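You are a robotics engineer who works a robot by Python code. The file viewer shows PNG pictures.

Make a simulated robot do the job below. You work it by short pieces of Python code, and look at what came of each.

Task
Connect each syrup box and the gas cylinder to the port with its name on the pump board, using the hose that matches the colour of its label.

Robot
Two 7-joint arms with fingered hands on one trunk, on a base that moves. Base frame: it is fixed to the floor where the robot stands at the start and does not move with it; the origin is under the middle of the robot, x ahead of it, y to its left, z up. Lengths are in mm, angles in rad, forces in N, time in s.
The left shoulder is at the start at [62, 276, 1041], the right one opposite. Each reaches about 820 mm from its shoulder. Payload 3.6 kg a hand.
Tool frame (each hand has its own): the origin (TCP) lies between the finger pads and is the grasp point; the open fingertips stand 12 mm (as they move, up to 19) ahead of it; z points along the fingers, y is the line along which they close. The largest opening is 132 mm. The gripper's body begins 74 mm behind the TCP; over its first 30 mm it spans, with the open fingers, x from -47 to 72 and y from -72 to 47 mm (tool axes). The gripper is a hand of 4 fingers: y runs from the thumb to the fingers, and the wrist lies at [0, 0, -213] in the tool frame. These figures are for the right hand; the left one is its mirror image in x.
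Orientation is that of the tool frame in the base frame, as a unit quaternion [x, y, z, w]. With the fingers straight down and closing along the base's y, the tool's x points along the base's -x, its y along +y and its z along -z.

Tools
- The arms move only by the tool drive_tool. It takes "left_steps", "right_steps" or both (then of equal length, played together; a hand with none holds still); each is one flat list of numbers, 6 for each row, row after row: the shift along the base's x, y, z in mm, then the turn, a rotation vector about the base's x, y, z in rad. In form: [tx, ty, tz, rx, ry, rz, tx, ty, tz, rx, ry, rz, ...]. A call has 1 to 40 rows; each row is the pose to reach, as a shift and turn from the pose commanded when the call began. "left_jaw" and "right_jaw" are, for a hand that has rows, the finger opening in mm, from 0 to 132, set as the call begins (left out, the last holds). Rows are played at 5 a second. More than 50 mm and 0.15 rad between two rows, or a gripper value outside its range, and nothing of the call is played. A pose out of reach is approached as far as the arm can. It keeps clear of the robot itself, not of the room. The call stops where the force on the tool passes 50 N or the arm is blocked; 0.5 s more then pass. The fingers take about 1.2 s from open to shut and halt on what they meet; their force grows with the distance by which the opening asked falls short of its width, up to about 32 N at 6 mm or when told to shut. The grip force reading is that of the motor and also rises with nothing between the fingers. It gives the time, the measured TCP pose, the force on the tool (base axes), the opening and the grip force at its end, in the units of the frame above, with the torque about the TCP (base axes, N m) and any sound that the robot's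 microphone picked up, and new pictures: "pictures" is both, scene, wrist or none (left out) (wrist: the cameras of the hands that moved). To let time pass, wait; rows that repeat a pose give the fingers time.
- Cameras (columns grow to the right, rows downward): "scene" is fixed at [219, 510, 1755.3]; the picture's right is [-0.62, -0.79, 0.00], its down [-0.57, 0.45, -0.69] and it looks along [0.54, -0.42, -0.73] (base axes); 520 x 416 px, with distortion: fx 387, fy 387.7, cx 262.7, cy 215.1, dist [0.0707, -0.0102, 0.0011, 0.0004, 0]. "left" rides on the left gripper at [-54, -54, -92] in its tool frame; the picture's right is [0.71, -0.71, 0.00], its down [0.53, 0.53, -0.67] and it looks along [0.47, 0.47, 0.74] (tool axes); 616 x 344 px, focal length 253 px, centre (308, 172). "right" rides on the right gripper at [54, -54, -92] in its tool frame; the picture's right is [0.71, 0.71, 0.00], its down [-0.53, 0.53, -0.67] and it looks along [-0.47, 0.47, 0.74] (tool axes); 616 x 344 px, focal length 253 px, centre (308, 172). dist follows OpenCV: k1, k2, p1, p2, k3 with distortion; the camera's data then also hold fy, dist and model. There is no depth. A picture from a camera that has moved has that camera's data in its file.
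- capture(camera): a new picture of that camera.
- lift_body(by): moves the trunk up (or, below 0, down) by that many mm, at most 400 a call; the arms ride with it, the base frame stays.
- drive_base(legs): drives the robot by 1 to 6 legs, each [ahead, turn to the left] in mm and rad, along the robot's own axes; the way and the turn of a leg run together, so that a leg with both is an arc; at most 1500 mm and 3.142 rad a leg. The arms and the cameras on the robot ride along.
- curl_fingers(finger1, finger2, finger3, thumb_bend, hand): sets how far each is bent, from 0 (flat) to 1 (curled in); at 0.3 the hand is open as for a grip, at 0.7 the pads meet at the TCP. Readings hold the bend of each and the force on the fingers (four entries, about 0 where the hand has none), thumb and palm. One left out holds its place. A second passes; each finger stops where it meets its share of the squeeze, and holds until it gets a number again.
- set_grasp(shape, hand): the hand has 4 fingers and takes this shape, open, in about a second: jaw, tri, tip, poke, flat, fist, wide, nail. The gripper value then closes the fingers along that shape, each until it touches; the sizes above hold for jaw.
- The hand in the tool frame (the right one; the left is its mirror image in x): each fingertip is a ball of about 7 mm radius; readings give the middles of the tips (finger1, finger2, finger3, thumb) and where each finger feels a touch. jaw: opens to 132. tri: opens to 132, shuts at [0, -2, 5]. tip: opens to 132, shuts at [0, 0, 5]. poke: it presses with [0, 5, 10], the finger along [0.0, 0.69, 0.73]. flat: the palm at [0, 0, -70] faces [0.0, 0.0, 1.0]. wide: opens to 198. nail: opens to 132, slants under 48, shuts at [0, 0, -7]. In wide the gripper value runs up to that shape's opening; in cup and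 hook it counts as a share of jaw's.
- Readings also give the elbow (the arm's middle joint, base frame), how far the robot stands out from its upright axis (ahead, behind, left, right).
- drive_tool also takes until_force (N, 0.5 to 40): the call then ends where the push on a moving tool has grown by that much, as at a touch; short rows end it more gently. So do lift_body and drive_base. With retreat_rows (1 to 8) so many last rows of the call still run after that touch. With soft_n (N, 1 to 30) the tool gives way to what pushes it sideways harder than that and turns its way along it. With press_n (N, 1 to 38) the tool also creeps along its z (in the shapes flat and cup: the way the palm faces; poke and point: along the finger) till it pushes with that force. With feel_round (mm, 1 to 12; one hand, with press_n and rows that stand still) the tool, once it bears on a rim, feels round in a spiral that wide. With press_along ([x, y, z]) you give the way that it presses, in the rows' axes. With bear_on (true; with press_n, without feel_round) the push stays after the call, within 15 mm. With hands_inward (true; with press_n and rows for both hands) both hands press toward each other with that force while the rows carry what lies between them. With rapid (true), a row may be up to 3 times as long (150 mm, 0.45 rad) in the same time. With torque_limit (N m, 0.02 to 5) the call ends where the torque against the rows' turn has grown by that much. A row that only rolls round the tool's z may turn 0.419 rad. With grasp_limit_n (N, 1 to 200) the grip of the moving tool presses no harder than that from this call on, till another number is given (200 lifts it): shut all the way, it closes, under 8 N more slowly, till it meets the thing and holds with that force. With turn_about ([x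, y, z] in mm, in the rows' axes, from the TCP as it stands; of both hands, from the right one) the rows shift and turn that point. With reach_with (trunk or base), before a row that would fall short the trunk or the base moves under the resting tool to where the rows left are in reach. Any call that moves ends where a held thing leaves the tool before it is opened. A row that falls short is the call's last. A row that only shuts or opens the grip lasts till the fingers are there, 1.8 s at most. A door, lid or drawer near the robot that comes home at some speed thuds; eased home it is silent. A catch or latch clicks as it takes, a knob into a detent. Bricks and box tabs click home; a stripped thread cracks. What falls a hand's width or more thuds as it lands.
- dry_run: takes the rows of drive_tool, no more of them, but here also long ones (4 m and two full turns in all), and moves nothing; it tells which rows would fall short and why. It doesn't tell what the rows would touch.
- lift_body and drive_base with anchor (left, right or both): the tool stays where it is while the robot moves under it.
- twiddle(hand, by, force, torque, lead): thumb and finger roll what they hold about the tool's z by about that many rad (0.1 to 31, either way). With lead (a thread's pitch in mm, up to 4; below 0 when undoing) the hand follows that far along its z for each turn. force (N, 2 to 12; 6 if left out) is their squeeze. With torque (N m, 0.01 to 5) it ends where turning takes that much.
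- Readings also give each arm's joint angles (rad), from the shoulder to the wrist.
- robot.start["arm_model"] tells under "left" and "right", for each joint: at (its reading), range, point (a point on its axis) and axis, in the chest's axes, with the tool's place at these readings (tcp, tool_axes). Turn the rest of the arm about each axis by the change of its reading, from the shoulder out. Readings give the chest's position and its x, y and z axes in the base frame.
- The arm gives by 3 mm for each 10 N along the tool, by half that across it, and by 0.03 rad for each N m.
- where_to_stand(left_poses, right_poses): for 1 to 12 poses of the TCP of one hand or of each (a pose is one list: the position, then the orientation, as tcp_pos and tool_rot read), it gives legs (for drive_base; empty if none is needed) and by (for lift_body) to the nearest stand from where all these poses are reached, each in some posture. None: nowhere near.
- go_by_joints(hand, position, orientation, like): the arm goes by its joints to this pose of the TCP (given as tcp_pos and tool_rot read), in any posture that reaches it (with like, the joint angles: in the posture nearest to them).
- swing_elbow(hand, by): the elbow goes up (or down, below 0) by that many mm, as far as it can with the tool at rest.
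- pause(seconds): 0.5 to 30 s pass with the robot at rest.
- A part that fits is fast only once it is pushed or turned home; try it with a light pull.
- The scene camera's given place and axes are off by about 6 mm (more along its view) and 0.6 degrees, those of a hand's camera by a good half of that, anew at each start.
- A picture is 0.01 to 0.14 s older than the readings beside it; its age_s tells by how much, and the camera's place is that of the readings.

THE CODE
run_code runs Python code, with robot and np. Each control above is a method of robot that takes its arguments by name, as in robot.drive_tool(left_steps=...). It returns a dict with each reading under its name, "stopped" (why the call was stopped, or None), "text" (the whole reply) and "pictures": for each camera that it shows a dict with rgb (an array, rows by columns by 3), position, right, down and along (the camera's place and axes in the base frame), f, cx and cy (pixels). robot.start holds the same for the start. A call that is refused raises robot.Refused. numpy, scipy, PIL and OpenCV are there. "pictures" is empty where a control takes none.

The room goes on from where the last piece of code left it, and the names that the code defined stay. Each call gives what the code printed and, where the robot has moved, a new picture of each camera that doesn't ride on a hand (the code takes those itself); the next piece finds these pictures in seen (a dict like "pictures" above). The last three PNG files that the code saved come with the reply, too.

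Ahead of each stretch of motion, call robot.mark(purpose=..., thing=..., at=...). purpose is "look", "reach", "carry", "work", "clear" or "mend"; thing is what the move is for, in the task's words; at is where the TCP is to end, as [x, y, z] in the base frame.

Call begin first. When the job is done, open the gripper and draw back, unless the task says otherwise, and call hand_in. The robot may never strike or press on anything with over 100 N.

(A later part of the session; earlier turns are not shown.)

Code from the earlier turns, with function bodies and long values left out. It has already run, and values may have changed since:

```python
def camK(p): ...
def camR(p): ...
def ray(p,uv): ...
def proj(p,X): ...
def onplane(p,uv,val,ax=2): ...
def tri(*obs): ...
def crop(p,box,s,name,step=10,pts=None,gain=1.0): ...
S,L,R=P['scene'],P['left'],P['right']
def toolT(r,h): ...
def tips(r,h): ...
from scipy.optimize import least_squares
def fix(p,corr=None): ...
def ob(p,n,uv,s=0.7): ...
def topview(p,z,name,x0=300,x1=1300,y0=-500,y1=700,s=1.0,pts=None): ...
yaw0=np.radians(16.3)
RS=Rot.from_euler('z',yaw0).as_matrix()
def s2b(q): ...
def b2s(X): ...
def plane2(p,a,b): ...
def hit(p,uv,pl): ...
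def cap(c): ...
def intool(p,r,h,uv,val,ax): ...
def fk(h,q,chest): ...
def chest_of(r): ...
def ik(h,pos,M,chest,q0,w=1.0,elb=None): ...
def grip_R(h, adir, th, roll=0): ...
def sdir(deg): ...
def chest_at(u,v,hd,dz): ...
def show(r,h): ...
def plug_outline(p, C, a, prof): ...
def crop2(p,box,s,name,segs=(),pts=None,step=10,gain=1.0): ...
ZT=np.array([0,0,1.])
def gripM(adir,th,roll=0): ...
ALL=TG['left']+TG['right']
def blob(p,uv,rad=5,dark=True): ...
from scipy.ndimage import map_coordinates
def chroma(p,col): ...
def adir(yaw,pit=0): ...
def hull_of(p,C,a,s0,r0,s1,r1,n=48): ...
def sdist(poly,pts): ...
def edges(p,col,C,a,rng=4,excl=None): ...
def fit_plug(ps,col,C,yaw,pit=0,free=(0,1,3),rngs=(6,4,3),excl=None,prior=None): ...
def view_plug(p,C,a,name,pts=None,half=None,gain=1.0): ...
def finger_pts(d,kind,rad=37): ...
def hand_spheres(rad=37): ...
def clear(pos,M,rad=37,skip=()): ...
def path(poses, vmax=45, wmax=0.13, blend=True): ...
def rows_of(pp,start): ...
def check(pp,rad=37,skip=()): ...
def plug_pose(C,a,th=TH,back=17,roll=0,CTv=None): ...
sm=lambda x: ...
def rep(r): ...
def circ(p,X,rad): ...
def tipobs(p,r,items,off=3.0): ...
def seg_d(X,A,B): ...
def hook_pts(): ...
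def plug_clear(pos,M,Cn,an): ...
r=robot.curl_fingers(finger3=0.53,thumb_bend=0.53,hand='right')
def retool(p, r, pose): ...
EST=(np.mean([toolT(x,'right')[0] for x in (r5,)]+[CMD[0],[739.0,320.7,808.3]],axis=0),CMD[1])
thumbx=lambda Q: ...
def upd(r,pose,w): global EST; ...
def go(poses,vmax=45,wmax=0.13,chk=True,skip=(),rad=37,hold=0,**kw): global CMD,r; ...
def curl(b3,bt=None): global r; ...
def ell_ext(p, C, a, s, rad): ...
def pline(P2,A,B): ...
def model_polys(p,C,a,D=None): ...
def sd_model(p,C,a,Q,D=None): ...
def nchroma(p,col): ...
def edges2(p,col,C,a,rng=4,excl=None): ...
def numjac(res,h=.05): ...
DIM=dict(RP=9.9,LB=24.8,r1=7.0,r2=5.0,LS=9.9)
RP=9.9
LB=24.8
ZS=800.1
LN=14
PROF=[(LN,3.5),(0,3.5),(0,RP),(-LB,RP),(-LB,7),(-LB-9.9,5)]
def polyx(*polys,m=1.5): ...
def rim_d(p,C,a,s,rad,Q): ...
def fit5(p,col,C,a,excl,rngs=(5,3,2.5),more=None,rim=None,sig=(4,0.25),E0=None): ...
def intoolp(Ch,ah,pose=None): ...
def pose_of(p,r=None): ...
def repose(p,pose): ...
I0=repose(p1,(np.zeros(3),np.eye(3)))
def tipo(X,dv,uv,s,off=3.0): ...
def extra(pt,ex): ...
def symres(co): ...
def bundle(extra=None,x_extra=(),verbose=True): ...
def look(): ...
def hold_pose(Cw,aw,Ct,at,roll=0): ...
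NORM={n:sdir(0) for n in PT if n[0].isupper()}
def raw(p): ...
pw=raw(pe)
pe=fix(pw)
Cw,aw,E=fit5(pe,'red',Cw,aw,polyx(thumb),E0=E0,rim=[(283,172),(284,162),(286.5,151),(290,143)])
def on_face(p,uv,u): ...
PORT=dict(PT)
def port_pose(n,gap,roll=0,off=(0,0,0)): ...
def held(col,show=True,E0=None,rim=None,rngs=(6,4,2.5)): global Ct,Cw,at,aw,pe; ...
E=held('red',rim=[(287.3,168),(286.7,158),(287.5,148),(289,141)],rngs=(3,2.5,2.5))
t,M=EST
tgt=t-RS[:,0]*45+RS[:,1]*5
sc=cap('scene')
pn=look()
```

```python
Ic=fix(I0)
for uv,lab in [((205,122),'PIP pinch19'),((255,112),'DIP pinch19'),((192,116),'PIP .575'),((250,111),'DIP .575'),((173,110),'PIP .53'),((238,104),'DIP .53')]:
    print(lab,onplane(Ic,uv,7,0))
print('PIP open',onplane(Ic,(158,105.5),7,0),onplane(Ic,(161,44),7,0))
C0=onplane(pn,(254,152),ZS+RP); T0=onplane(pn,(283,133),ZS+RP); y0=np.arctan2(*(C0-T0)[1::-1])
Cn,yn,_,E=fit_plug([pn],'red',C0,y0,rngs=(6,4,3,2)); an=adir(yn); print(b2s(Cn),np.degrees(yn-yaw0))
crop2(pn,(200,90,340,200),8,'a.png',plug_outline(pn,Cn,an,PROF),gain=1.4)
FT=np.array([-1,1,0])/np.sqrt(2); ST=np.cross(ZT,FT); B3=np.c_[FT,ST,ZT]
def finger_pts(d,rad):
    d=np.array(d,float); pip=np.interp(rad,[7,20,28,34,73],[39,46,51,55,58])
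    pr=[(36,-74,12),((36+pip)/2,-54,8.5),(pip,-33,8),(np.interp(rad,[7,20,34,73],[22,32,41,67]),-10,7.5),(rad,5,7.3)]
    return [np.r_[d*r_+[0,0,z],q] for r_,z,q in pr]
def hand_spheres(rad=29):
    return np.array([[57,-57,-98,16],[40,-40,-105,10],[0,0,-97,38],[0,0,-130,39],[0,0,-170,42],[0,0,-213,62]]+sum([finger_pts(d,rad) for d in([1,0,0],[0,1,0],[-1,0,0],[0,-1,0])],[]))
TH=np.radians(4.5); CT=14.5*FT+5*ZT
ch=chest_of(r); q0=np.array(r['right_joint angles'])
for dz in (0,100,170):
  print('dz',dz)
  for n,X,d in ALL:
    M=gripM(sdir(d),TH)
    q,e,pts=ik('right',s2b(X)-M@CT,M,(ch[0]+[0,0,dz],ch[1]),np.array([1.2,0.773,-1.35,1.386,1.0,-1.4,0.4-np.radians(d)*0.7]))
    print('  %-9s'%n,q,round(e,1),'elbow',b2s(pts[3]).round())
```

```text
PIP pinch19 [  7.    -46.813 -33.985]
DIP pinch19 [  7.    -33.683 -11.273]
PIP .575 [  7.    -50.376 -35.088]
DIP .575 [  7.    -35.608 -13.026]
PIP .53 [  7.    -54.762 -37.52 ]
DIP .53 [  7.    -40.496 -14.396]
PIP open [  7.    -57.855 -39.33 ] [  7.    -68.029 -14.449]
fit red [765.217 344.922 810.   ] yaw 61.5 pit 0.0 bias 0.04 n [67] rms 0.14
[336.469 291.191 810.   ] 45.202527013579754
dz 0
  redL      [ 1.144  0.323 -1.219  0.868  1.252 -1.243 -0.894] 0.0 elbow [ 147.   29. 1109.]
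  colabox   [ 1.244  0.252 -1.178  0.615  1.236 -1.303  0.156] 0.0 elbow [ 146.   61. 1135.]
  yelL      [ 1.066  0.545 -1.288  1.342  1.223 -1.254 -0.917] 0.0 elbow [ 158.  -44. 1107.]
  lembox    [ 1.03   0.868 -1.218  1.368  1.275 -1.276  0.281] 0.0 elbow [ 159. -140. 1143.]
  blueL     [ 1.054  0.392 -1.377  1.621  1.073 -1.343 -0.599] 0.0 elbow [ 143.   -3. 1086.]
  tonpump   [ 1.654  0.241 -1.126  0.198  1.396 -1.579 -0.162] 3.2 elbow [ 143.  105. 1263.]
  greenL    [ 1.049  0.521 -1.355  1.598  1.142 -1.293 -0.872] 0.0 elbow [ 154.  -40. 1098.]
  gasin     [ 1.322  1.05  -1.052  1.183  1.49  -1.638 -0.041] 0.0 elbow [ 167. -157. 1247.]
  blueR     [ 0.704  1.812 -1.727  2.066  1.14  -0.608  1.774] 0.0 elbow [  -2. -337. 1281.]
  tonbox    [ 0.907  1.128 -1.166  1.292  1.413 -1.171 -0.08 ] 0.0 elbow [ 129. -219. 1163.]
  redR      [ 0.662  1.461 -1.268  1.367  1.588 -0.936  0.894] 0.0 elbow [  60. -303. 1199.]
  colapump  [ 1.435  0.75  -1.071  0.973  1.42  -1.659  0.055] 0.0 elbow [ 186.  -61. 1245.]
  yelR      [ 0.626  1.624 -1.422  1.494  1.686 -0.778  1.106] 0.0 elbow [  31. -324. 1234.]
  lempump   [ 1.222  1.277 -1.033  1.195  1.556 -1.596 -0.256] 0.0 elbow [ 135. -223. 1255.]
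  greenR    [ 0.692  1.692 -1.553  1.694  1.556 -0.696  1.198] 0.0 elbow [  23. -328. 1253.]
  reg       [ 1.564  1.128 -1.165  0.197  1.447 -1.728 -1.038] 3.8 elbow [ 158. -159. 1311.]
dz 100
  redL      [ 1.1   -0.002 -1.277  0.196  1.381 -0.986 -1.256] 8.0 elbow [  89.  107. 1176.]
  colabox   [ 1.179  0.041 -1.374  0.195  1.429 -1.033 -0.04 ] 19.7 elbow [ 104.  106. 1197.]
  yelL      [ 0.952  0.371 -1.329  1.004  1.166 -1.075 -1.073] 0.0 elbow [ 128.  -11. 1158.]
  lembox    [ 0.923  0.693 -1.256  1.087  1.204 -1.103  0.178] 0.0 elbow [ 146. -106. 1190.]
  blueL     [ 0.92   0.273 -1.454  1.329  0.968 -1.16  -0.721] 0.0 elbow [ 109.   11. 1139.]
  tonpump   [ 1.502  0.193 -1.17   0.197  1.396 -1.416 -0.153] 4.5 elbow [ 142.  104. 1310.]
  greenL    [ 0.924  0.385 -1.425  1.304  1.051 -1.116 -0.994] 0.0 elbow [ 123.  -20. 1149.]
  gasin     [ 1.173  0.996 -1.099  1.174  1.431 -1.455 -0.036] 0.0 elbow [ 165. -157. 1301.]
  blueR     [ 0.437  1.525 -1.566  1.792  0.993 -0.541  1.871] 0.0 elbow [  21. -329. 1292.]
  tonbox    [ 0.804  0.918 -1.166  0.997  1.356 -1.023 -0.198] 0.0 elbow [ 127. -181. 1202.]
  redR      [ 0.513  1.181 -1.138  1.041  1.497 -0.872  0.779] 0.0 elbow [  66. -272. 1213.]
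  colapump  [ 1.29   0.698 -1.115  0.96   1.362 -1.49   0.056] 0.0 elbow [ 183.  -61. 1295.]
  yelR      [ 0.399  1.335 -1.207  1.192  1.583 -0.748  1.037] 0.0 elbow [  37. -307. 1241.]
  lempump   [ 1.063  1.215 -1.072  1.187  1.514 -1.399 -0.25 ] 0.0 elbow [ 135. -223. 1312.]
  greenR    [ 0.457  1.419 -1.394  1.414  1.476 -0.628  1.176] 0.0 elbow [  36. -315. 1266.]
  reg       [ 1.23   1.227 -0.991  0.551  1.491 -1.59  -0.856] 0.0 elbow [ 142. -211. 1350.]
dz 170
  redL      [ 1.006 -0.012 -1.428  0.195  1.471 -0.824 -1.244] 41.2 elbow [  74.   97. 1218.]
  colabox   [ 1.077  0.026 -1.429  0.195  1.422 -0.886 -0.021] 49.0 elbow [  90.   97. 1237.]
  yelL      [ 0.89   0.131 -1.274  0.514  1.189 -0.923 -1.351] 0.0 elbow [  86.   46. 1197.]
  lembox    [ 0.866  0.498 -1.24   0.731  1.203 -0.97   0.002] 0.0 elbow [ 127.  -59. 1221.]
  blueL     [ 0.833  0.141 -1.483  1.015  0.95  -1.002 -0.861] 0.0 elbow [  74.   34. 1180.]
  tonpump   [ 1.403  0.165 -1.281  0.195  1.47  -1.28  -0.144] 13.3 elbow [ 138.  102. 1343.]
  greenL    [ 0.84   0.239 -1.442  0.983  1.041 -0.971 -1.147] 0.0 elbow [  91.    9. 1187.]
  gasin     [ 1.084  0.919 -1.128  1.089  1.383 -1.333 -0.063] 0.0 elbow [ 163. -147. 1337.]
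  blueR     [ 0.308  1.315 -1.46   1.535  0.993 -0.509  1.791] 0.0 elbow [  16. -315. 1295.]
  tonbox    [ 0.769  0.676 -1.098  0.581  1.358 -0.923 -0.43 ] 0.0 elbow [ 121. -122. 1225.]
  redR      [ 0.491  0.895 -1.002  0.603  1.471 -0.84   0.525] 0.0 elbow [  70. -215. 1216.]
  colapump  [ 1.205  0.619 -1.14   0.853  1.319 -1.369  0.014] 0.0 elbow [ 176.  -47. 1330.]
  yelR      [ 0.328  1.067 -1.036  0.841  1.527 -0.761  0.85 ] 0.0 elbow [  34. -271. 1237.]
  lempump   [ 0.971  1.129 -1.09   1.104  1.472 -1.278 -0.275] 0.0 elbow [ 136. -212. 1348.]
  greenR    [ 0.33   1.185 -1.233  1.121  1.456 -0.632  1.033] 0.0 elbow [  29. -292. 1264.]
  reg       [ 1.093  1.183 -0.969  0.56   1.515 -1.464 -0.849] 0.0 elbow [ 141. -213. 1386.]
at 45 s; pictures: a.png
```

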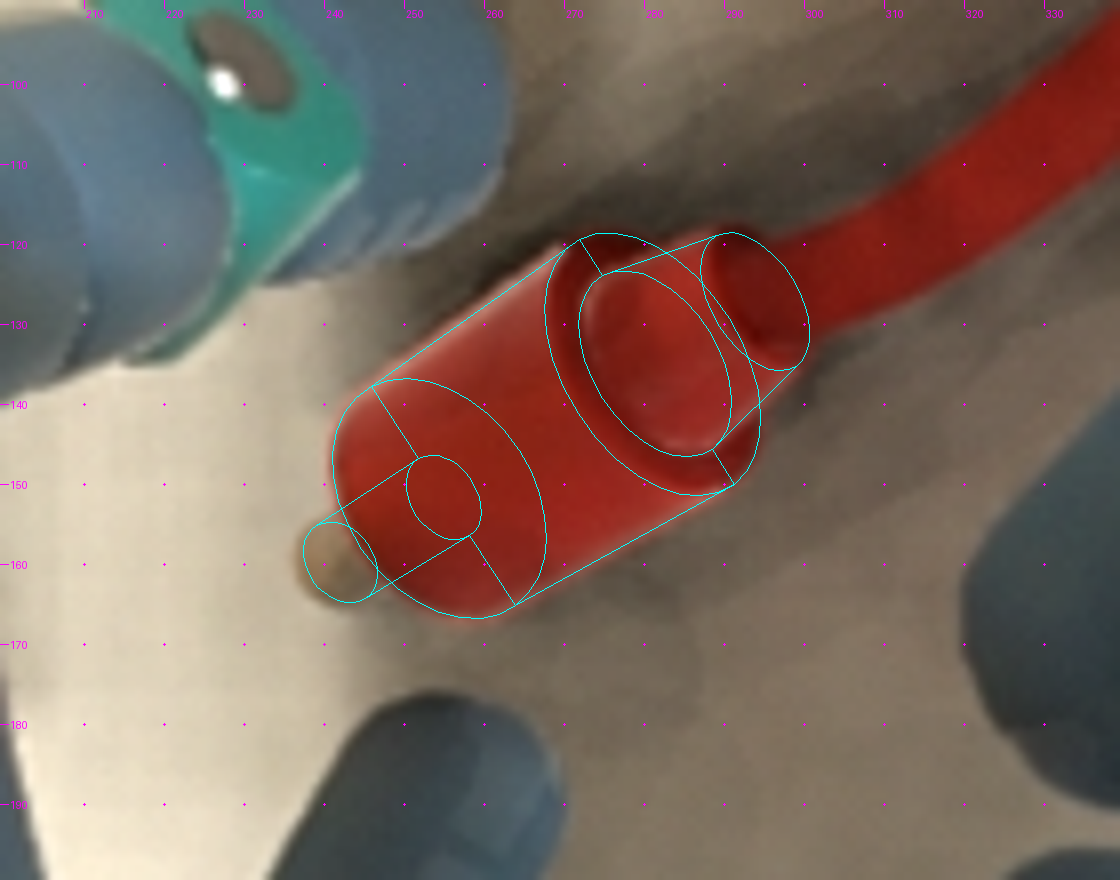

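```python
def grasp_pose(C,a,th=TH,back=21.0,dz=1.0,roll=0):
    M=gripM(a,th,roll); return C-back*np.array(a)+[0,0,dz]-M@(16.8*FT+5.4*ZT),M
G=grasp_pose(Cn,an); print(b2s(G[0]),clear(*G,rad=29))
robot.mark(purpose="reach",thing="red hose's left plug",at=[float(v) for v in G[0]])
pre=(G[0]+[0,0,50]-RS[:,0]*16,G[1]); print(clear(*pre,rad=73))
go([(EST[0]+[0,0,22],EST[1]),pre],vmax=20,wmax=0.13,chk=False)
r=robot.set_grasp(shape='jaw',hand='right'); rep(r)
pn=look(); crop2(pn,(0,0,616,344),2,'a.png',plug_outline(pn,Cn,an,PROF),gain=1.2,step=50)
```

```text
[309.573 264.104 815.065] {'shelf': (np.float64(1.1), 10), 'cola': (np.float64(23.1), 18), 'lemon': (np.float64(70.7), 5), 'tonic': (np.float64(217.0), 5), 'pumps': (np.float64(99.7), 5), 'reg': (np.float64(469.0), 5), 'cyl': (np.float64(445.2), 5), 'wall': (np.float64(565.6), 0), 'post': (np.float64(103.1), 13), 'board': (np.float64(257.7), 18)}
{'shelf': (np.float64(48.6), 10), 'cola': (np.float64(16.4), 20), 'lemon': (np.float64(84.2), 25), 'tonic': (np.float64(214.9), 25), 'pumps': (np.float64(115.7), 5), 'reg': (np.float64(469.1), 5), 'cyl': (np.float64(446.1), 25), 'wall': (np.float64(564.2), 25), 'post': (np.float64(80.4), 15), 'board': (np.float64(251.0), 20)}
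t 47.6 stop None tcp [730.9 307.  864.6] err [-0.748  0.115 -0.465] [-0.04  -0.06  -0.164] F [-0.3, -0.2, -0.7] elbow [ 155.   -5. 1101.] q [1.075, 0.414, -1.023, 1.155, 1.073, -1.456, -0.368]
  tips [[18.4, -0.2, -27.0], [-0.7, 18.2, -26.9], [-40.2, 0.0, 4.7], [-0.5, -39.7, 5.0]] ff [0.0, 0.1, 0.0, 0.1, 0.0, 0.2] bend [0.77, 0.77, 0.5, 0.5]
t 48.5 stop None tcp [730.9 307.1 864.7] err [-0.748  0.215 -0.365] [-0.156 -0.08  -0.053] F [-0.1, 0.6, -0.2] elbow [ 155.   -5. 1101.] q [1.077, 0.414, -1.023, 1.155, 1.073, -1.457, -0.37]
  tips [[68.0, 0.2, 5.8], [-0.1, 69.0, 6.0], [-71.4, 0.0, 5.1], [0.1, -71.9, 5.6]] ff [0.0, 0.0, 0.0, 0.0, 0.0, 0.0] bend [0.32, 0.32, 0.31, 0.32]
at 49 s; pictures: scene, a.png
```

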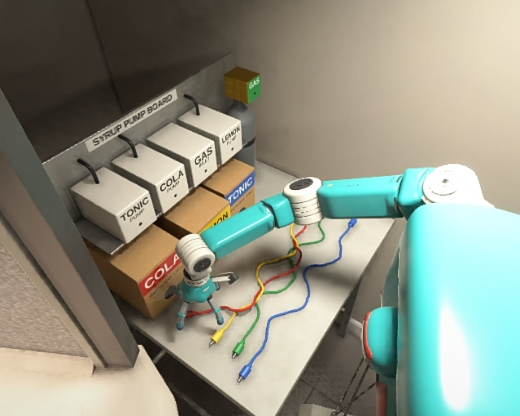

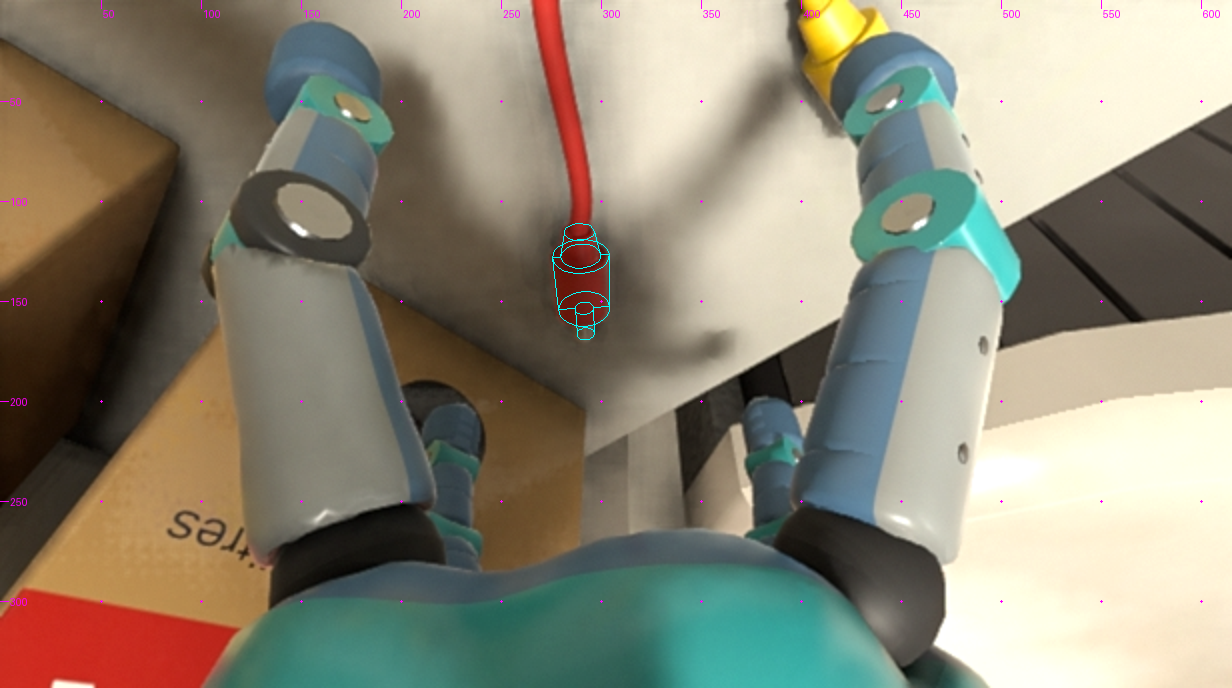

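```python
Cn,yn,_,E=fit_plug([pn],'red',Cn,yn,rngs=(3,2)); an=adir(yn)
G=grasp_pose(Cn,an)
go([(G[0]+[0,0,20],G[1]),G],vmax=12,rad=29,right_jaw=44,until_force=3)
pn=look(); Cq,yq,_,E=fit_plug([pn],'red',Cn,yn,rngs=(3,2))
print('face in tool',(Cq-EST[0])@EST[1]@B3, r['right_grip_width'])
crop2(pn,(200,90,420,270),5,'a.png',plug_outline(pn,Cq,adir(yq),PROF),gain=1.4)
```

```text
fit red [766.227 344.824 810.   ] yaw 61.2 pit 0.0 bias -0.16 n [67] rms 0.14
rows 7 {'shelf': (1.1, 'sph', 10, 'row', 6), 'cola': (22.3, 'sph', 18, 'row', 5)}
t 51.1 stop None tcp [747.  311.4 815.2] err [-0.83   0.022  0.135] [-0.156 -0.08   0.262] F [0.0, 0.1, 0.4] elbow [ 141.   16. 1091.] q [1.056, 0.323, -1.04, 0.916, 1.051, -1.332, -0.497]
  tips [[28.5, 0.1, 5.0], [0.3, 27.6, 5.4], [-28.1, -0.5, 5.7], [0.1, -29.4, 5.6]] ff [0.3, 0.0, 0.0, 0.0, 0.0, 0.0] bend [0.57, 0.57, 0.57, 0.57]
fit red [767.104 348.285 810.   ] yaw 62.1 pit 0.0 bias 0.10 n [65] rms 0.26
face in tool [41.159 -0.763  8.329] 42.8
at 51 s; pictures: scene, a.png
```

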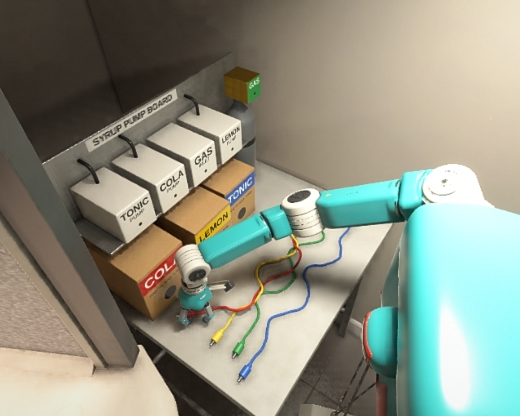

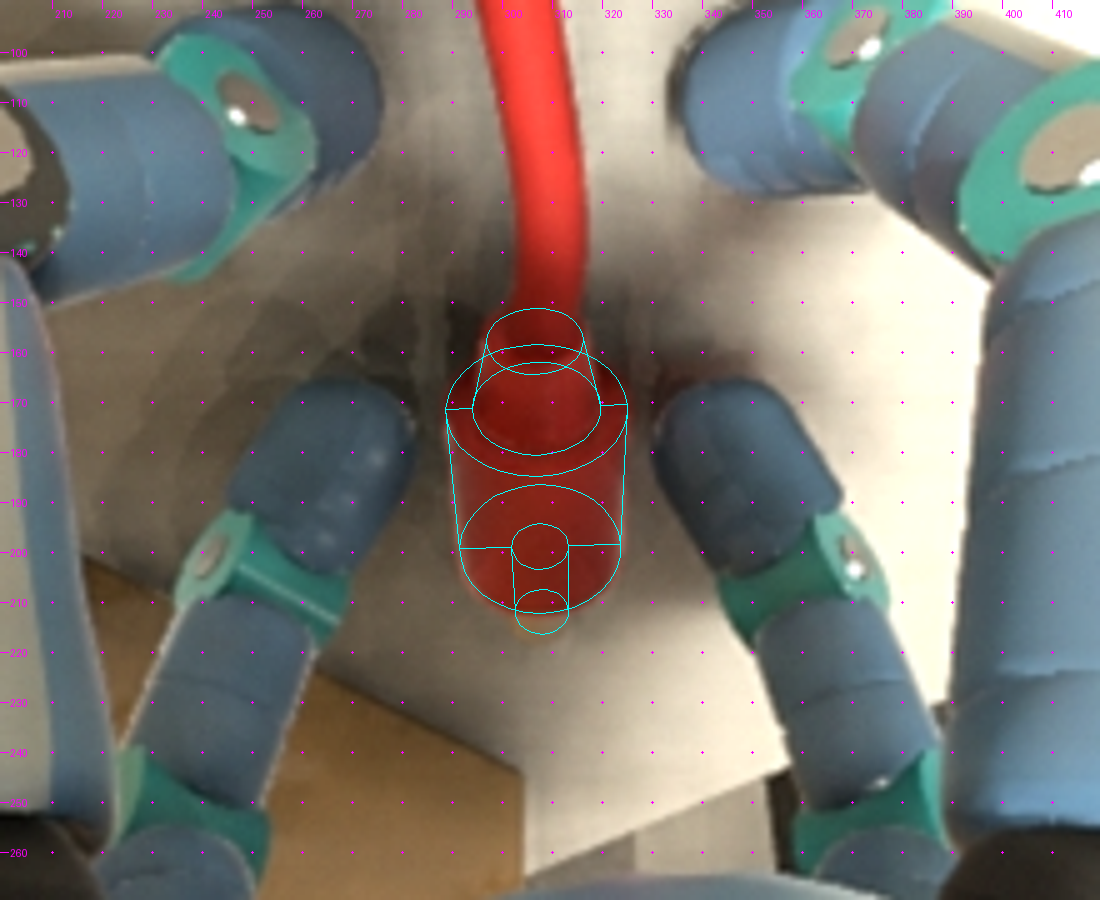

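```python
E=edges2(pn,'red',Cq,adir(yq),3)
for dz in (-2,-1,0,1,2,3,4):
    def res(y): return sd_model(pn,Cq+[y[0],y[1],dz],adir(yq+.02*y[2]),E)
    s=least_squares(res,np.zeros(3),jac=numjac(res),loss='soft_l1',f_scale=.4)
    print(dz,'cost %.2f mean %.2f'%(s.cost,s.fun.mean()),'face in tool',(Cq+[s.x[0],s.x[1],dz]-EST[0])@EST[1]@B3)
print(pn['meas'][0]-EST[0])
```

```text
-2 cost 16.28 mean 0.65 face in tool [43.679 -0.368 10.533]
-1 cost 11.62 mean 0.44 face in tool [42.492 -0.383  9.437]
0 cost 8.17 mean 0.23 face in tool [41.302 -0.407  8.341]
1 cost 6.63 mean 0.01 face in tool [40.139 -0.435  7.246]
2 cost 7.69 mean -0.21 face in tool [38.947 -0.469  6.15 ]
3 cost 10.95 mean -0.42 face in tool [37.626 -0.523  5.043]
4 cost 15.66 mean -0.63 face in tool [36.254 -0.57   3.932]
[-0.42  -0.439 -0.173]
at 51 s; pictures: none, as the robot has not moved
```

```python
an=adir(yq)
go([(EST[0]+2.3*an+[0,0,0.5],EST[1])],chk=False)
def jaw(w,n=2,**kw):
    global r
    r=robot.drive_tool(right_steps=[0.]*6*n,right_jaw=w,**kw); rep(r); print('  width',r['right_grip_width'],'grasp',r['right_grasp_force'],'touch',r.get('right_touch'))
jaw(0,3,grasp_limit_n=24)
pn=look(); crop2(pn,(200,90,420,270),5,'a.png',plug_outline(pn,Cq+[0,0,1]-1.1*an,adir(yq),PROF),gain=1.6)
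```

```text
t 51.8 stop None tcp [748.4 313.7 815.5] err [-0.38   0.285 -0.085] [-0.133 -0.068  0.223] F [0.0, -0.6, 0.1] elbow [ 138.   21. 1092.] q [1.063, 0.316, -1.038, 0.902, 1.052, -1.332, -0.503]
  tips [[28.5, 0.1, 5.0], [0.4, 29.8, 4.3], [-28.8, 0.6, 5.5], [0.1, -29.4, 5.6]] ff [0.1, 0.0, 0.1, 0.0, 0.0, 0.0] bend [0.57, 0.57, 0.57, 0.57]
t 53.9 stop None tcp [748.2 313.6 815.5] err [-0.58   0.185 -0.085] [-0.133 -0.068  0.223] F [0.1, -0.1, 0.0] elbow [ 138.   21. 1092.] q [1.063, 0.316, -1.038, 0.902, 1.052, -1.332, -0.503]
  tips [[11.5, 0.3, 6.4], [0.0, 17.6, 4.6], [-18.4, 0.2, 4.2], [0.3, -9.1, 6.5]] ff [0.0, 24.8, 25.2, 0.0, 0.0, 0.0] bend [0.67, 0.64, 0.64, 0.7]
  width 9.8 grasp 24.2 touch [None, [-2.7, 16.2, 4.7], [-15.6, 1.5, 4.6], None]
at 54 s; pictures: scene, a.png
```

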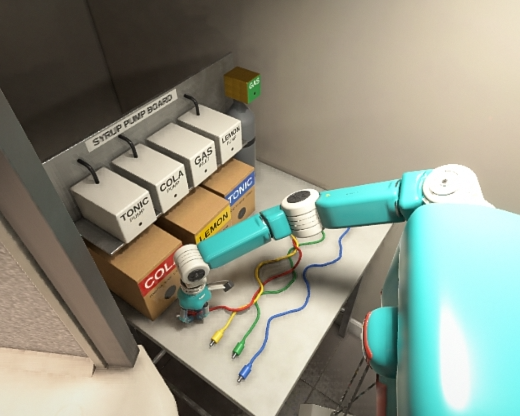

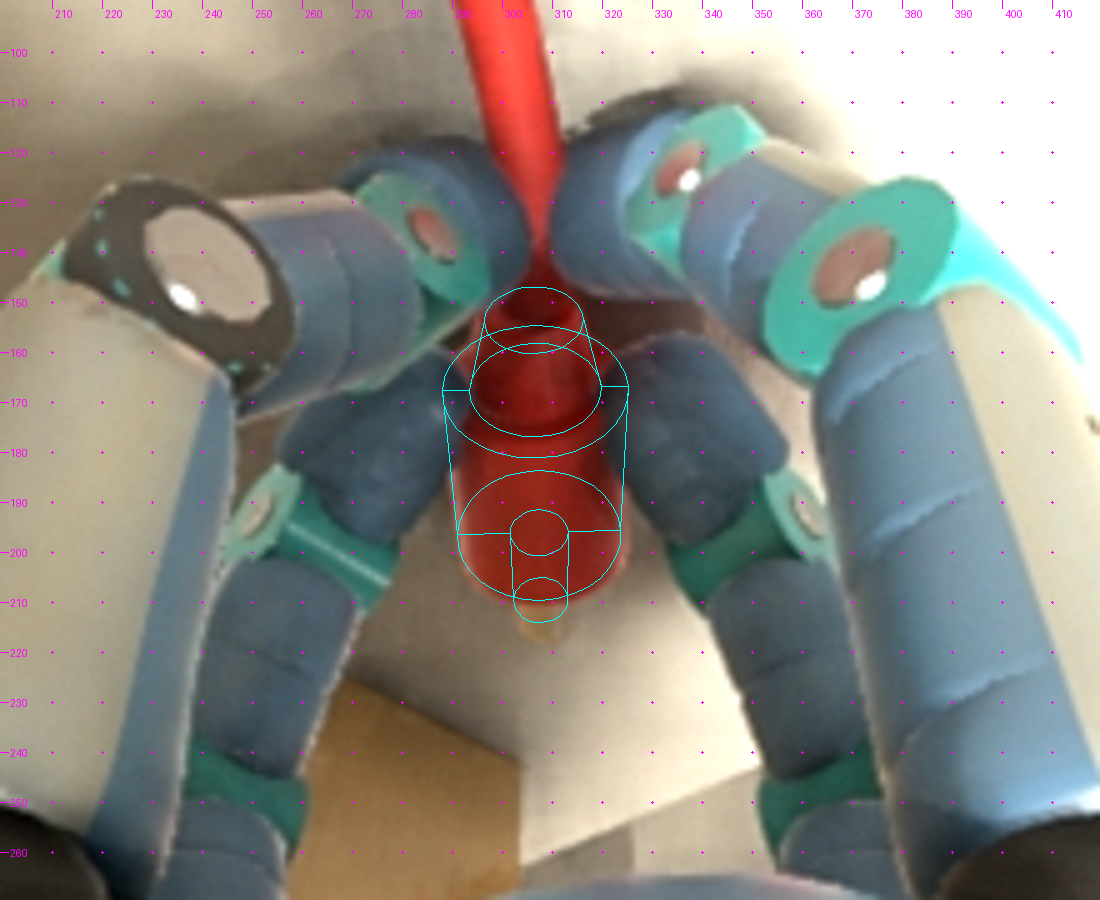

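```python
Ct=(Cq+[0,0,1]-EST[0])@EST[1]-2.0*FT; at=np.cos(np.radians(2))*FT+np.sin(np.radians(2))*ZT
print(Ct@B3)
crop2(pn,(270,135,345,230),11,'b.png',gain=2.2); pn0=pn
W=port_pose('COLAbox',35)
robot.mark(purpose="carry",thing="red hose's plug to the COLA box",at=[float(v) for v in port_pose('COLAbox',-LN)[0]])
go([(EST[0]+[0,0,20]-RS[:,0]*3,EST[1]),W],vmax=16,wmax=0.11,rad=18)
pn=look(); Cw,aw=EST[0]+EST[1]@Ct,EST[1]@at
crop2(pn,(230,110,390,280),6,'a.png',plug_outline(pn,Cw,aw,PROF),gain=1.6,pts=proj(pn,PORT['COLAbox']))
crop2(pn,(270,135,345,230),11,'c.png',gain=2.2)
```

```text
[36.899 -0.633  7.629]
rows 11 {'shelf': (10.6, 'sph', 10, 'row', 0), 'cola': (28.8, 'sph', 18, 'row', 0)}
t 56.5 stop None tcp [741.  318.5 856.5] err [ 0.85   0.491 -0.224] [ 0.133 -0.028 -0.122] F [0.0, -0.1, 0.8] elbow [ 140.   30. 1103.] q [1.096, 0.298, -0.949, 0.949, 1.004, -1.496, 0.323]
  tips [[10.8, 0.3, 7.2], [0.0, 17.6, 4.6], [-18.4, 0.2, 4.2], [0.3, -9.1, 6.5]] ff [0.1, 26.6, 25.7, 0.1, 0.0, 0.0] bend [0.66, 0.64, 0.64, 0.7]
at 56 s; pictures: scene, b.png, a.png, c.png
```

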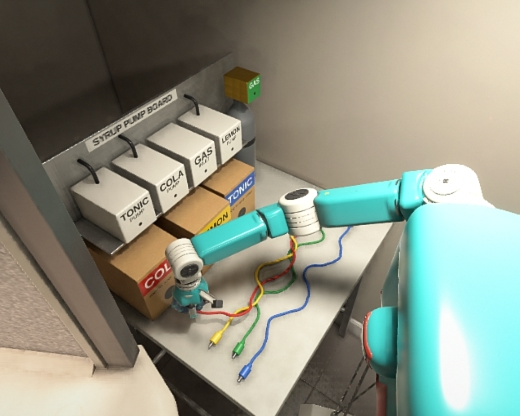

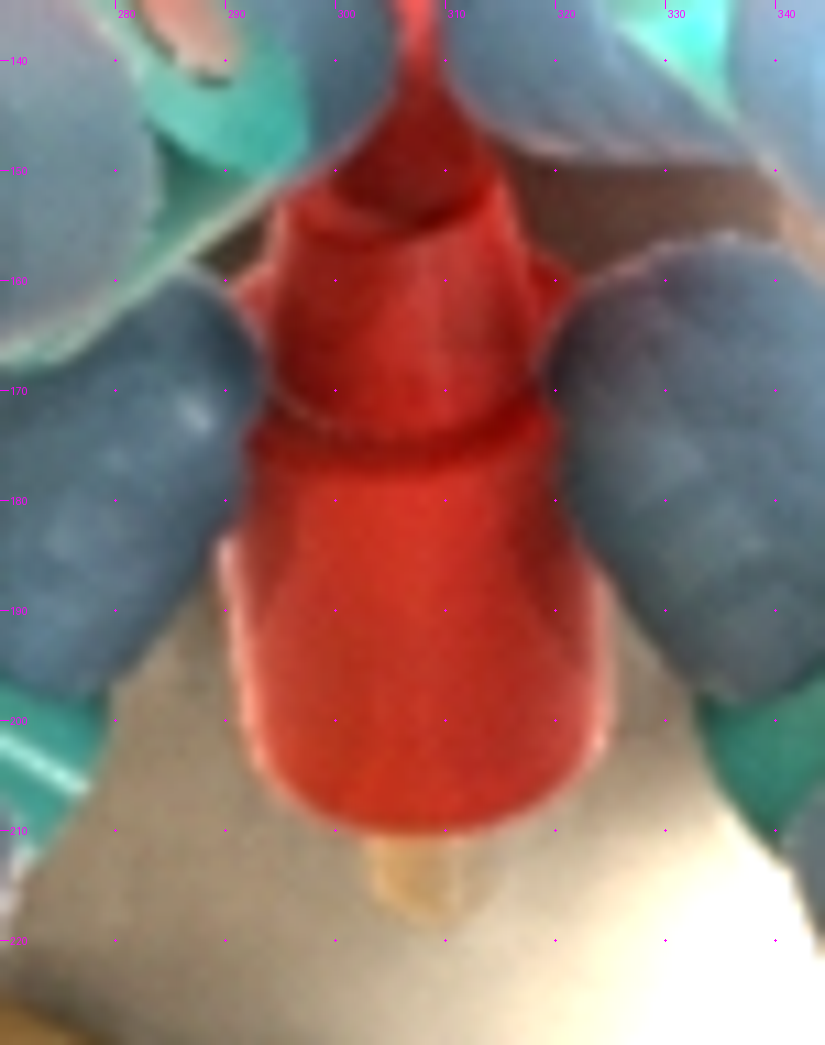

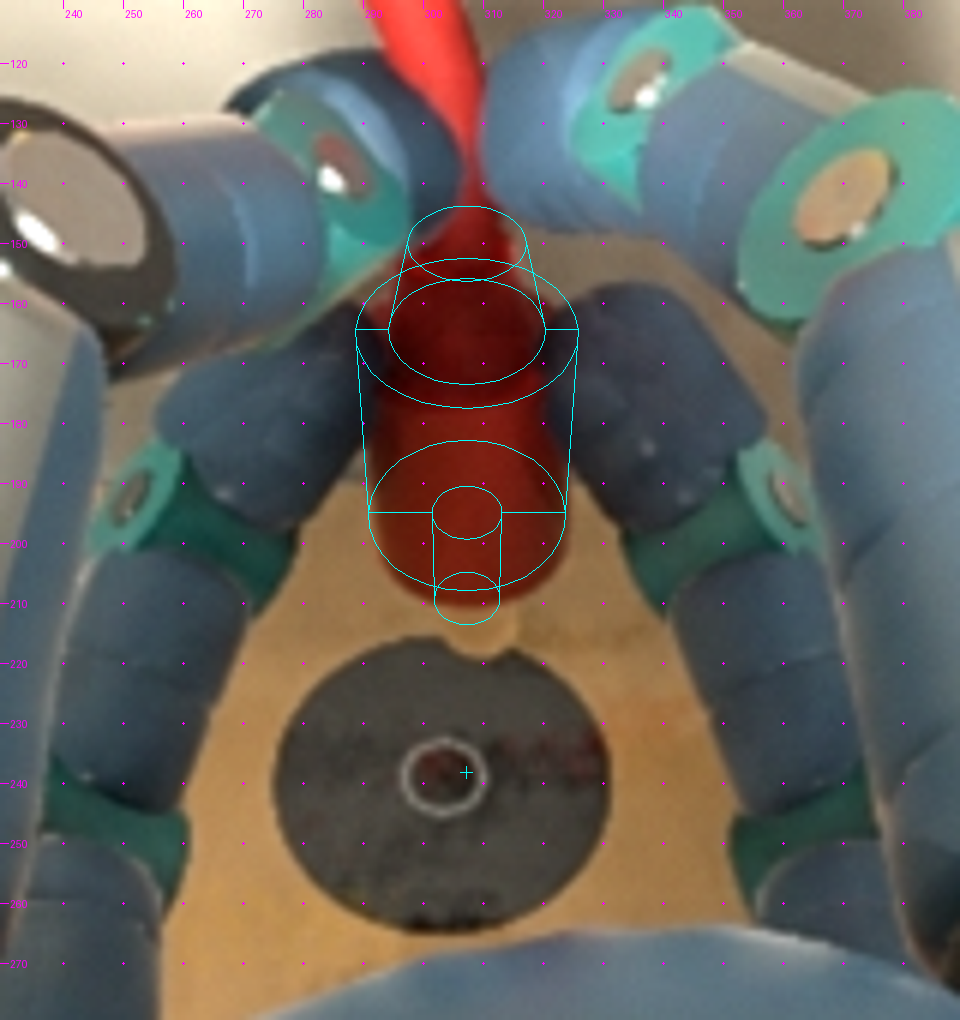

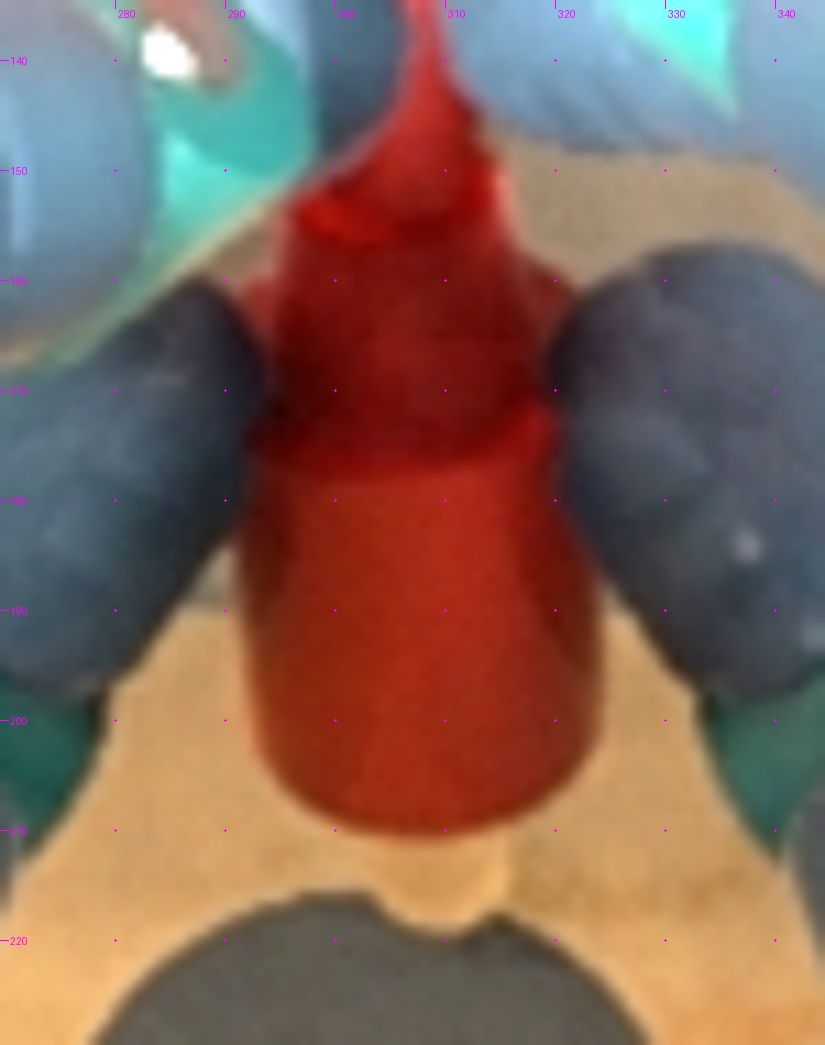

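```python
from scipy.optimize import minimize
RN=3.8; LN=14.7; PROF=[(LN,RN),(0,RN),(0,RP),(-LB,RP),(-LB,7),(-LB-9.9,5)]
fingx=polyx([(270,165),(286,158),(291,162),(294,168),(293,175),(291,183),(280,197),(270,197)],[(322,161),(319,168),(320,177),(324,187),(333,197),(345,197),(345,156),(335,156)],[(270,152),(345,152),(345,100),(270,100)],m=1.5)
def nipd(p,C,a,Q): return sdist(hull_of(p,C,a,0,RN,LN,RN,64),np.array(Q,float))
def held2(col,rim,nip=None,rngs=(4,2.5,2.5),excl=None,name='a.png',port=None,p=None):
    global pn,Cw,aw,Ct,at
    pn=p or pn; Cw,aw=EST[0]+EST[1]@Ct,EST[1]@at
    Cw,aw,E=fit5(pn,col,Cw,aw,excl or fingx,rim=rim,rngs=rngs,more=(lambda C,a:nipd(pn,C,a,nip)) if nip is not None else None,sig=(3,0.2))
    Ct=(Cw-EST[0])@EST[1]; at=aw@EST[1]; d=at@B3
    print('face',Ct@B3,'theta %.1f skew %.1f'%(np.degrees(np.arctan2(d[2],d[0])),np.degrees(np.arcsin(d[1]))),'dir',aw@RS,'tip',b2s(Cw+LN*aw))
    pts=E if port is None else np.r_[E,[proj(pn,PORT[port])]]
    crop2(pn,(265,135,350,260),8,name,plug_outline(pn,Cw,aw,PROF),gain=1.9,pts=pts)
def ring_fit(p,X,n,rad,bright=True,rng=3,dim=False):
    # centre of a circular edge/ridge on the port face, from the picture
    e1=np.cross(n,[0,0,1.]);e1/=np.linalg.norm(e1);e2=np.array([0,0,1.]); g=p['rgb'].astype(float).mean(2)
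    ph=np.linspace(0,2*np.pi,48,endpoint=False); D=np.outer(np.cos(ph),e1)+np.outer(np.sin(ph),e2)
    def smp(c,rr): return map_coordinates(g,proj(p,c+rr*D)[:,::-1].T,order=1,mode='nearest')
    def f(y):
        c=X+y[0]*e1+y[1]*e2; rr=rad+y[2]
        v=(smp(c,rr)-0.5*smp(c,rr-1.3)-0.5*smp(c,rr+1.3)) if bright else (smp(c,rr+.6)-smp(c,rr-.6))
        return -np.sqrt(np.clip(v,0,None)+1).mean()
    best=min(((f([a,b,0]),a,b) for a in np.arange(-rng,rng+.1,.5) for b in np.arange(-rng,rng+.1,.5)))
    s=minimize(f,[best[1],best[2],0],method='Nelder-Mead',options=dict(initial_simplex=np.array([best[1],best[2],0])+np.r_[np.zeros((1,3)),0.4*np.eye(3)],xatol=.01))
    c=X+s.x[0]*e1+s.x[1]*e2; return c,rad+s.x[2],proj(p,c)
held2('red',rim=[(296,176.5),(305,177.8),(315,176)],nip=[(309,219.7),(304,216.5),(314,217.3),(315.5,214)],port='COLAbox')
pwf=fix(pw)
for p_ in (pwf,pn):
    c,rr,uv=ring_fit(p_,PORT['COLAbox'],NORM['COLAbox'],4.8); c2,rr2,uv2=ring_fit(p_,c,NORM['COLAbox'],20.5,False,1.5); print(b2s(c),rr,uv,b2s(c2),rr2)
print(b2s(tri((pwf,(142.1,92.5)),(pn,uv))[0]),b2s(tri((fix(S),(170.238,292.15)),(pn,uv))[0]),pn['meas'][0]-EST[0])
```

```text
fit5 [779.763 330.79  850.025] yaw 18.8 pit 5.9 n 41 rms 0.24 rest [ 0.1  0.1  0.2  0.2  0.2 -0.6 -0.1]
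face [40.86  -1.428  8.042] theta -3.8 skew -3.1 dir [0.994 0.044 0.102] tip [361.073 274.189 851.526]
[391.002 272.466 850.233] 4.762740193654758 [142.425  92.732] [390.999 272.129 849.777] 20.688653880549115
[390.975 269.469 850.941] 4.770985296374891 [303.472 238.931] [390.974 269.289 850.549] 20.619028444336827
[386.568 269.579 853.436] [388.791 271.355 850.947] [-0.362 -0.546 -0.52 ]
at 56 s; pictures: a.png
```

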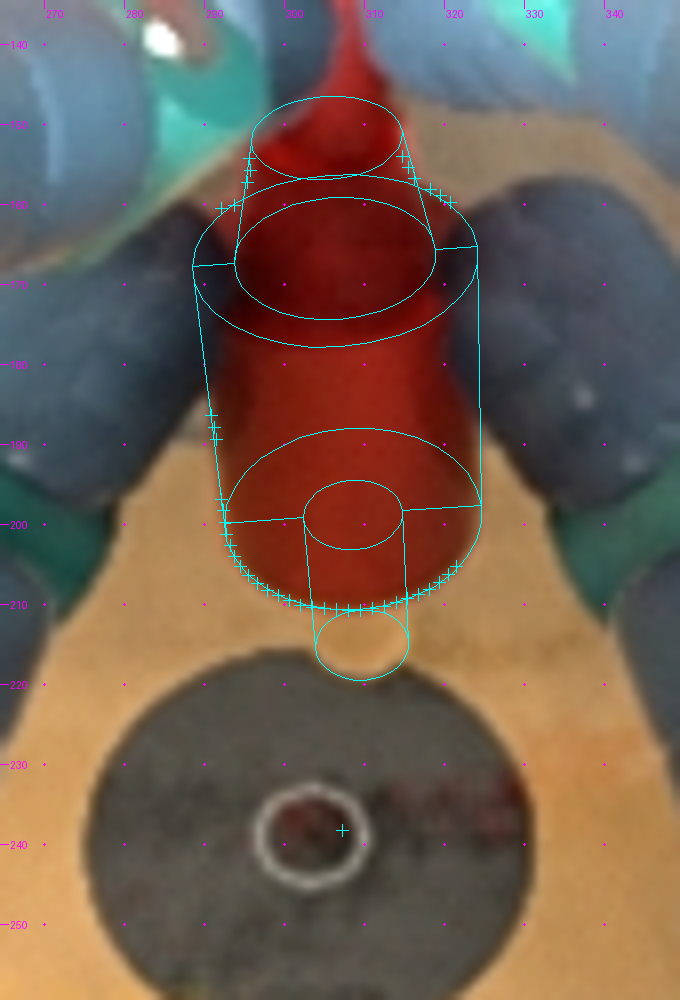

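```python
def edges2(p,col,C,a,rng=4,excl=None):
    polys=model_polys(p,C,a); im=p['rgb'].astype(float); out=[]; t=np.arange(-rng,rng+.01,.25)
    hose=hull_of(p,C,a,-DIM['LB']-DIM['LS']+0.5,4.3,-DIM['LB']-DIM['LS']-10,5)
    ch=chroma(p,col)/(im.sum(2)+40)*300
    for k,H in enumerate(polys):
        Hc=np.r_[H,H[:1]]; d=np.r_[0,np.cumsum(np.linalg.norm(np.diff(Hc,axis=0),axis=1))]
        ss=np.arange(0,d[-1],1.5); f=lambda s:np.c_[np.interp(s%d[-1],d,Hc[:,0]),np.interp(s%d[-1],d,Hc[:,1])]
        Q=f(ss); T=f(ss+.5)-f(ss-.5); N=np.c_[T[:,1],-T[:,0]]; N/=np.linalg.norm(N,axis=1)[:,None]; N*=np.sign(((Q-H.mean(0))*N).sum(1))[:,None]
        keep=(sdist(polys[1-k],Q+N*1.5)>1.5)&(sdist(hose,Q+N*1.5)>1.5)
        if (p['position']-C)@a>0: keep&=sdist(hull_of(p,C,a,0,4,LN,4),Q)>1.5
        if excl is not None: keep&=~excl(Q)
        for q,n in zip(Q[keep],N[keep]):
            xy=(q+np.outer(t,n))[:,::-1].T
            pr=map_coordinates(ch,xy,order=1,mode='nearest'); g=pr[:-4]-pr[4:]; i=int(np.argmax(g))
            if g[i]<5 or i in(0,len(g)-1): continue
            rgb=np.array([map_coordinates(im[...,c],xy,order=1,mode='nearest') for c in range(3)]); gg=np.linalg.norm(rgb[:,:-4]-rgb[:,4:],axis=0)
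            lo,hi=max(0,i-5),min(len(g),i+6); j=lo+int(np.argmax(gg[lo:hi]))
            lo,hi=max(0,j-4),min(len(g),j+5); w=np.clip(gg[lo:hi]-gg[j]*.5,0,None)
            out.append(q+n*((w*(t[lo:hi]+.5)).sum()/w.sum()))
    return np.array(out)
def held2(col,rim,nip=None,rngs=(4,2.5,2.5),excl=None,name='a.png',port=None,p=None,pinch=(12.7,0,4.8),ps=1.0):
    global pn,Cw,aw,Ct,at
    pn=p or pn; Cw,aw=EST[0]+EST[1]@Ct,EST[1]@at
    def more(C,a):
        out=[] if nip is None else list(nipd(pn,C,a,nip))
        c=(C-EST[0])@EST[1]@B3; d=a@EST[1]@B3; q=c+d*(pinch[0]-c[0])/d[0]
        return out+[(q[2]-pinch[2])/ps]
    Cw,aw,E=fit5(pn,col,Cw,aw,excl or fingx,rim=rim,rngs=rngs,more=more,sig=(3,0.2))
    Ct=(Cw-EST[0])@EST[1]; at=aw@EST[1]; d=at@B3
    print('face',Ct@B3,'theta %.1f skew %.1f'%(np.degrees(np.arctan2(d[2],d[0])),np.degrees(np.arcsin(d[1]))),'dir',aw@RS,'tip',b2s(Cw+LN*aw))
    pts=E if port is None else np.r_[E,[proj(pn,PORT[port])]]
    crop2(pn,(265,135,350,260),8,name,plug_outline(pn,Cw,aw,PROF),gain=1.9,pts=pts)
rim=[(296,176.5),(305,177.8),(315,176)]; nip=[(309,219.7),(304,216.5),(314,217.3),(315.5,214)]
held2('red',rim,nip,port='COLAbox',ps=100,name='b.png')
held2('red',rim,nip,port='COLAbox',ps=0.7)
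for th in (-4,0,4): print(th,clear(*hold_pose(PORT['COLAbox'],NORM['COLAbox'],Ct,np.cos(np.radians(th))*FT+np.sin(np.radians(th))*ZT),rad=18)['cola'])
```

```text
fit5 [780.428 330.88  849.509] yaw 18.7 pit 6.1 n 56 rms 0.27 rest [ 0.1  0.1  0.2  0.2 -0.  -0.4  0.1  0.1]
face [41.506 -1.334  8.581] theta -4.1 skew -3.0 dir [0.993 0.042 0.106] tip [361.731 274.061 851.072]
fit5 [779.615 330.644 850.078] yaw 18.6 pit 5.3 n 56 rms 0.28 rest [ 0.   0.4  0.4  0.4  0.  -0.2  0.1  6.9]
face [40.68  -1.328  7.982] theta -3.3 skew -2.9 dir [0.995 0.04  0.093] tip [360.905 274.038 851.445]
-4 (np.float64(-6.0), 3)
0 (np.float64(0.0), 13)
4 (np.float64(2.9), 13)
at 56 s; pictures: b.png, a.png
```

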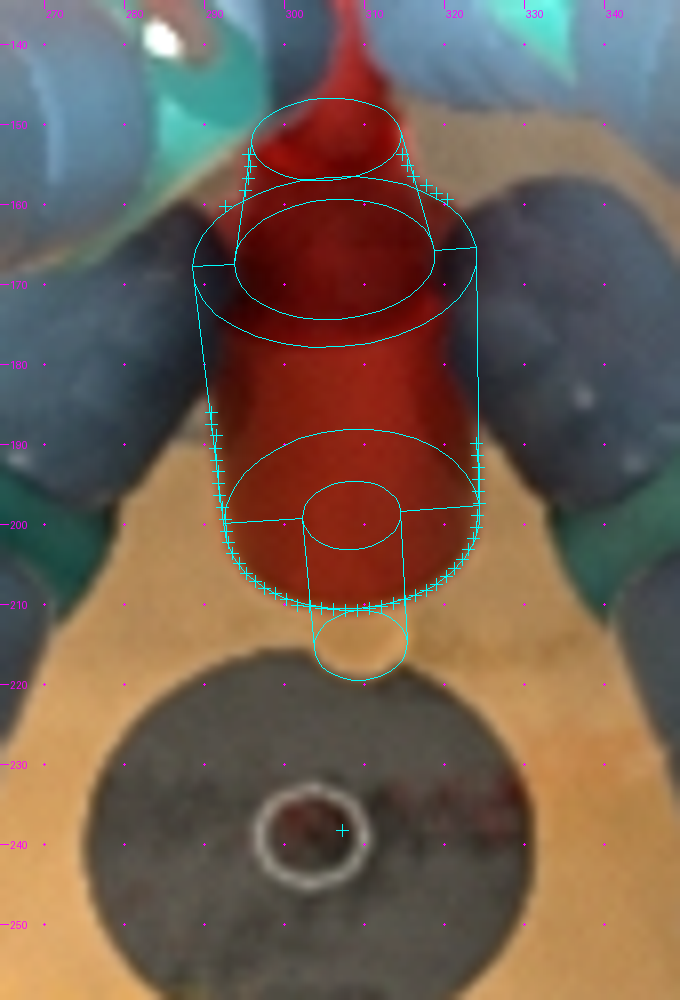

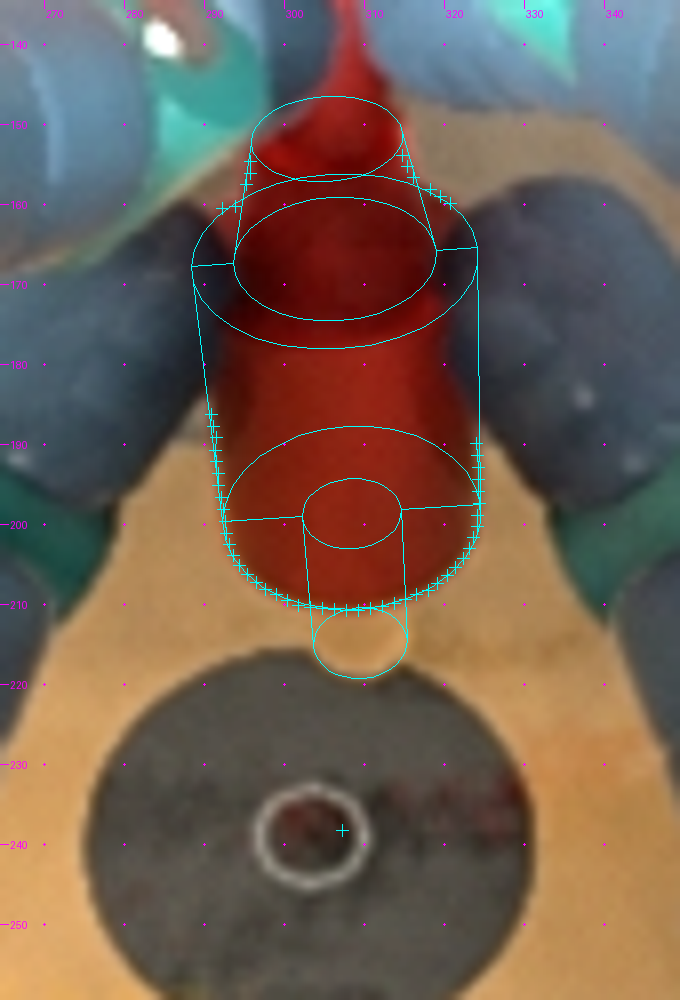

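```python
def fit5(p,col,C,a,excl,rngs=(5,3,2.5),more=None,rim=None,sig=(4,0.25),E0=None):
    x=np.r_[C,np.arctan2(a[1],a[0]),np.arcsin(a[2]),0]; x0=x.copy(); sc=np.array([1,1,1,.03,.03,.5])
    for k,rng in enumerate(rngs):
        E=edges2(p,col,x[:3],adir(*x[3:5]),rng,excl) if (k or E0 is None) else np.array(E0,float)
        def res(y):
            z=x+y*sc; aa=adir(*z[3:5]); rr=[sd_model(p,z[:3],aa,E)-z[5],(z[:3]-x0[:3])/sig[0]*.3,(z[3:5]-x0[3:5])/sig[1]*.3,[z[5]*0.6]]
            if rim is not None: rr.append(rim_d(p,z[:3],aa,-LB,RP,np.array(rim,float)))
            if more is not None: rr.append(np.ravel(more(z[:3],aa)))
            return np.concatenate(rr)
        s=least_squares(res,np.zeros(6),jac=numjac(res),loss='soft_l1',f_scale=.7); x=x+s.x*sc
    print('fit5 n',len(E),'rms %.2f bias %.2f'%(np.sqrt(np.mean(s.fun[:len(E)]**2)),x[5]),'rest',s.fun[len(E)+6:].round(1))
    return x[:3],adir(*x[3:5]),E
held2('red',rim,nip,port='COLAbox',ps=0.5,pinch=(12.7,0,5.5))
sc=cap('scene');scf=fix(sc); crop2(scf,(158,278,208,322),20,'b.png',plug_outline(scf,Cw,aw,PROF),gain=1.2,step=5,pts=proj(scf,PORT['COLAbox']))
```

```text
fit5 n 54 rms 0.14 bias -0.83 rest [ 0.2  0.4  0.4 -0.3 -0.3 -0.8 -0.1  0.1]
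face [36.938 -1.298  4.432] theta -2.6 skew -2.9 dir [0.996 0.041 0.081] tip [357.054 274.054 854.685]
at 56 s; pictures: a.png, b.png
```

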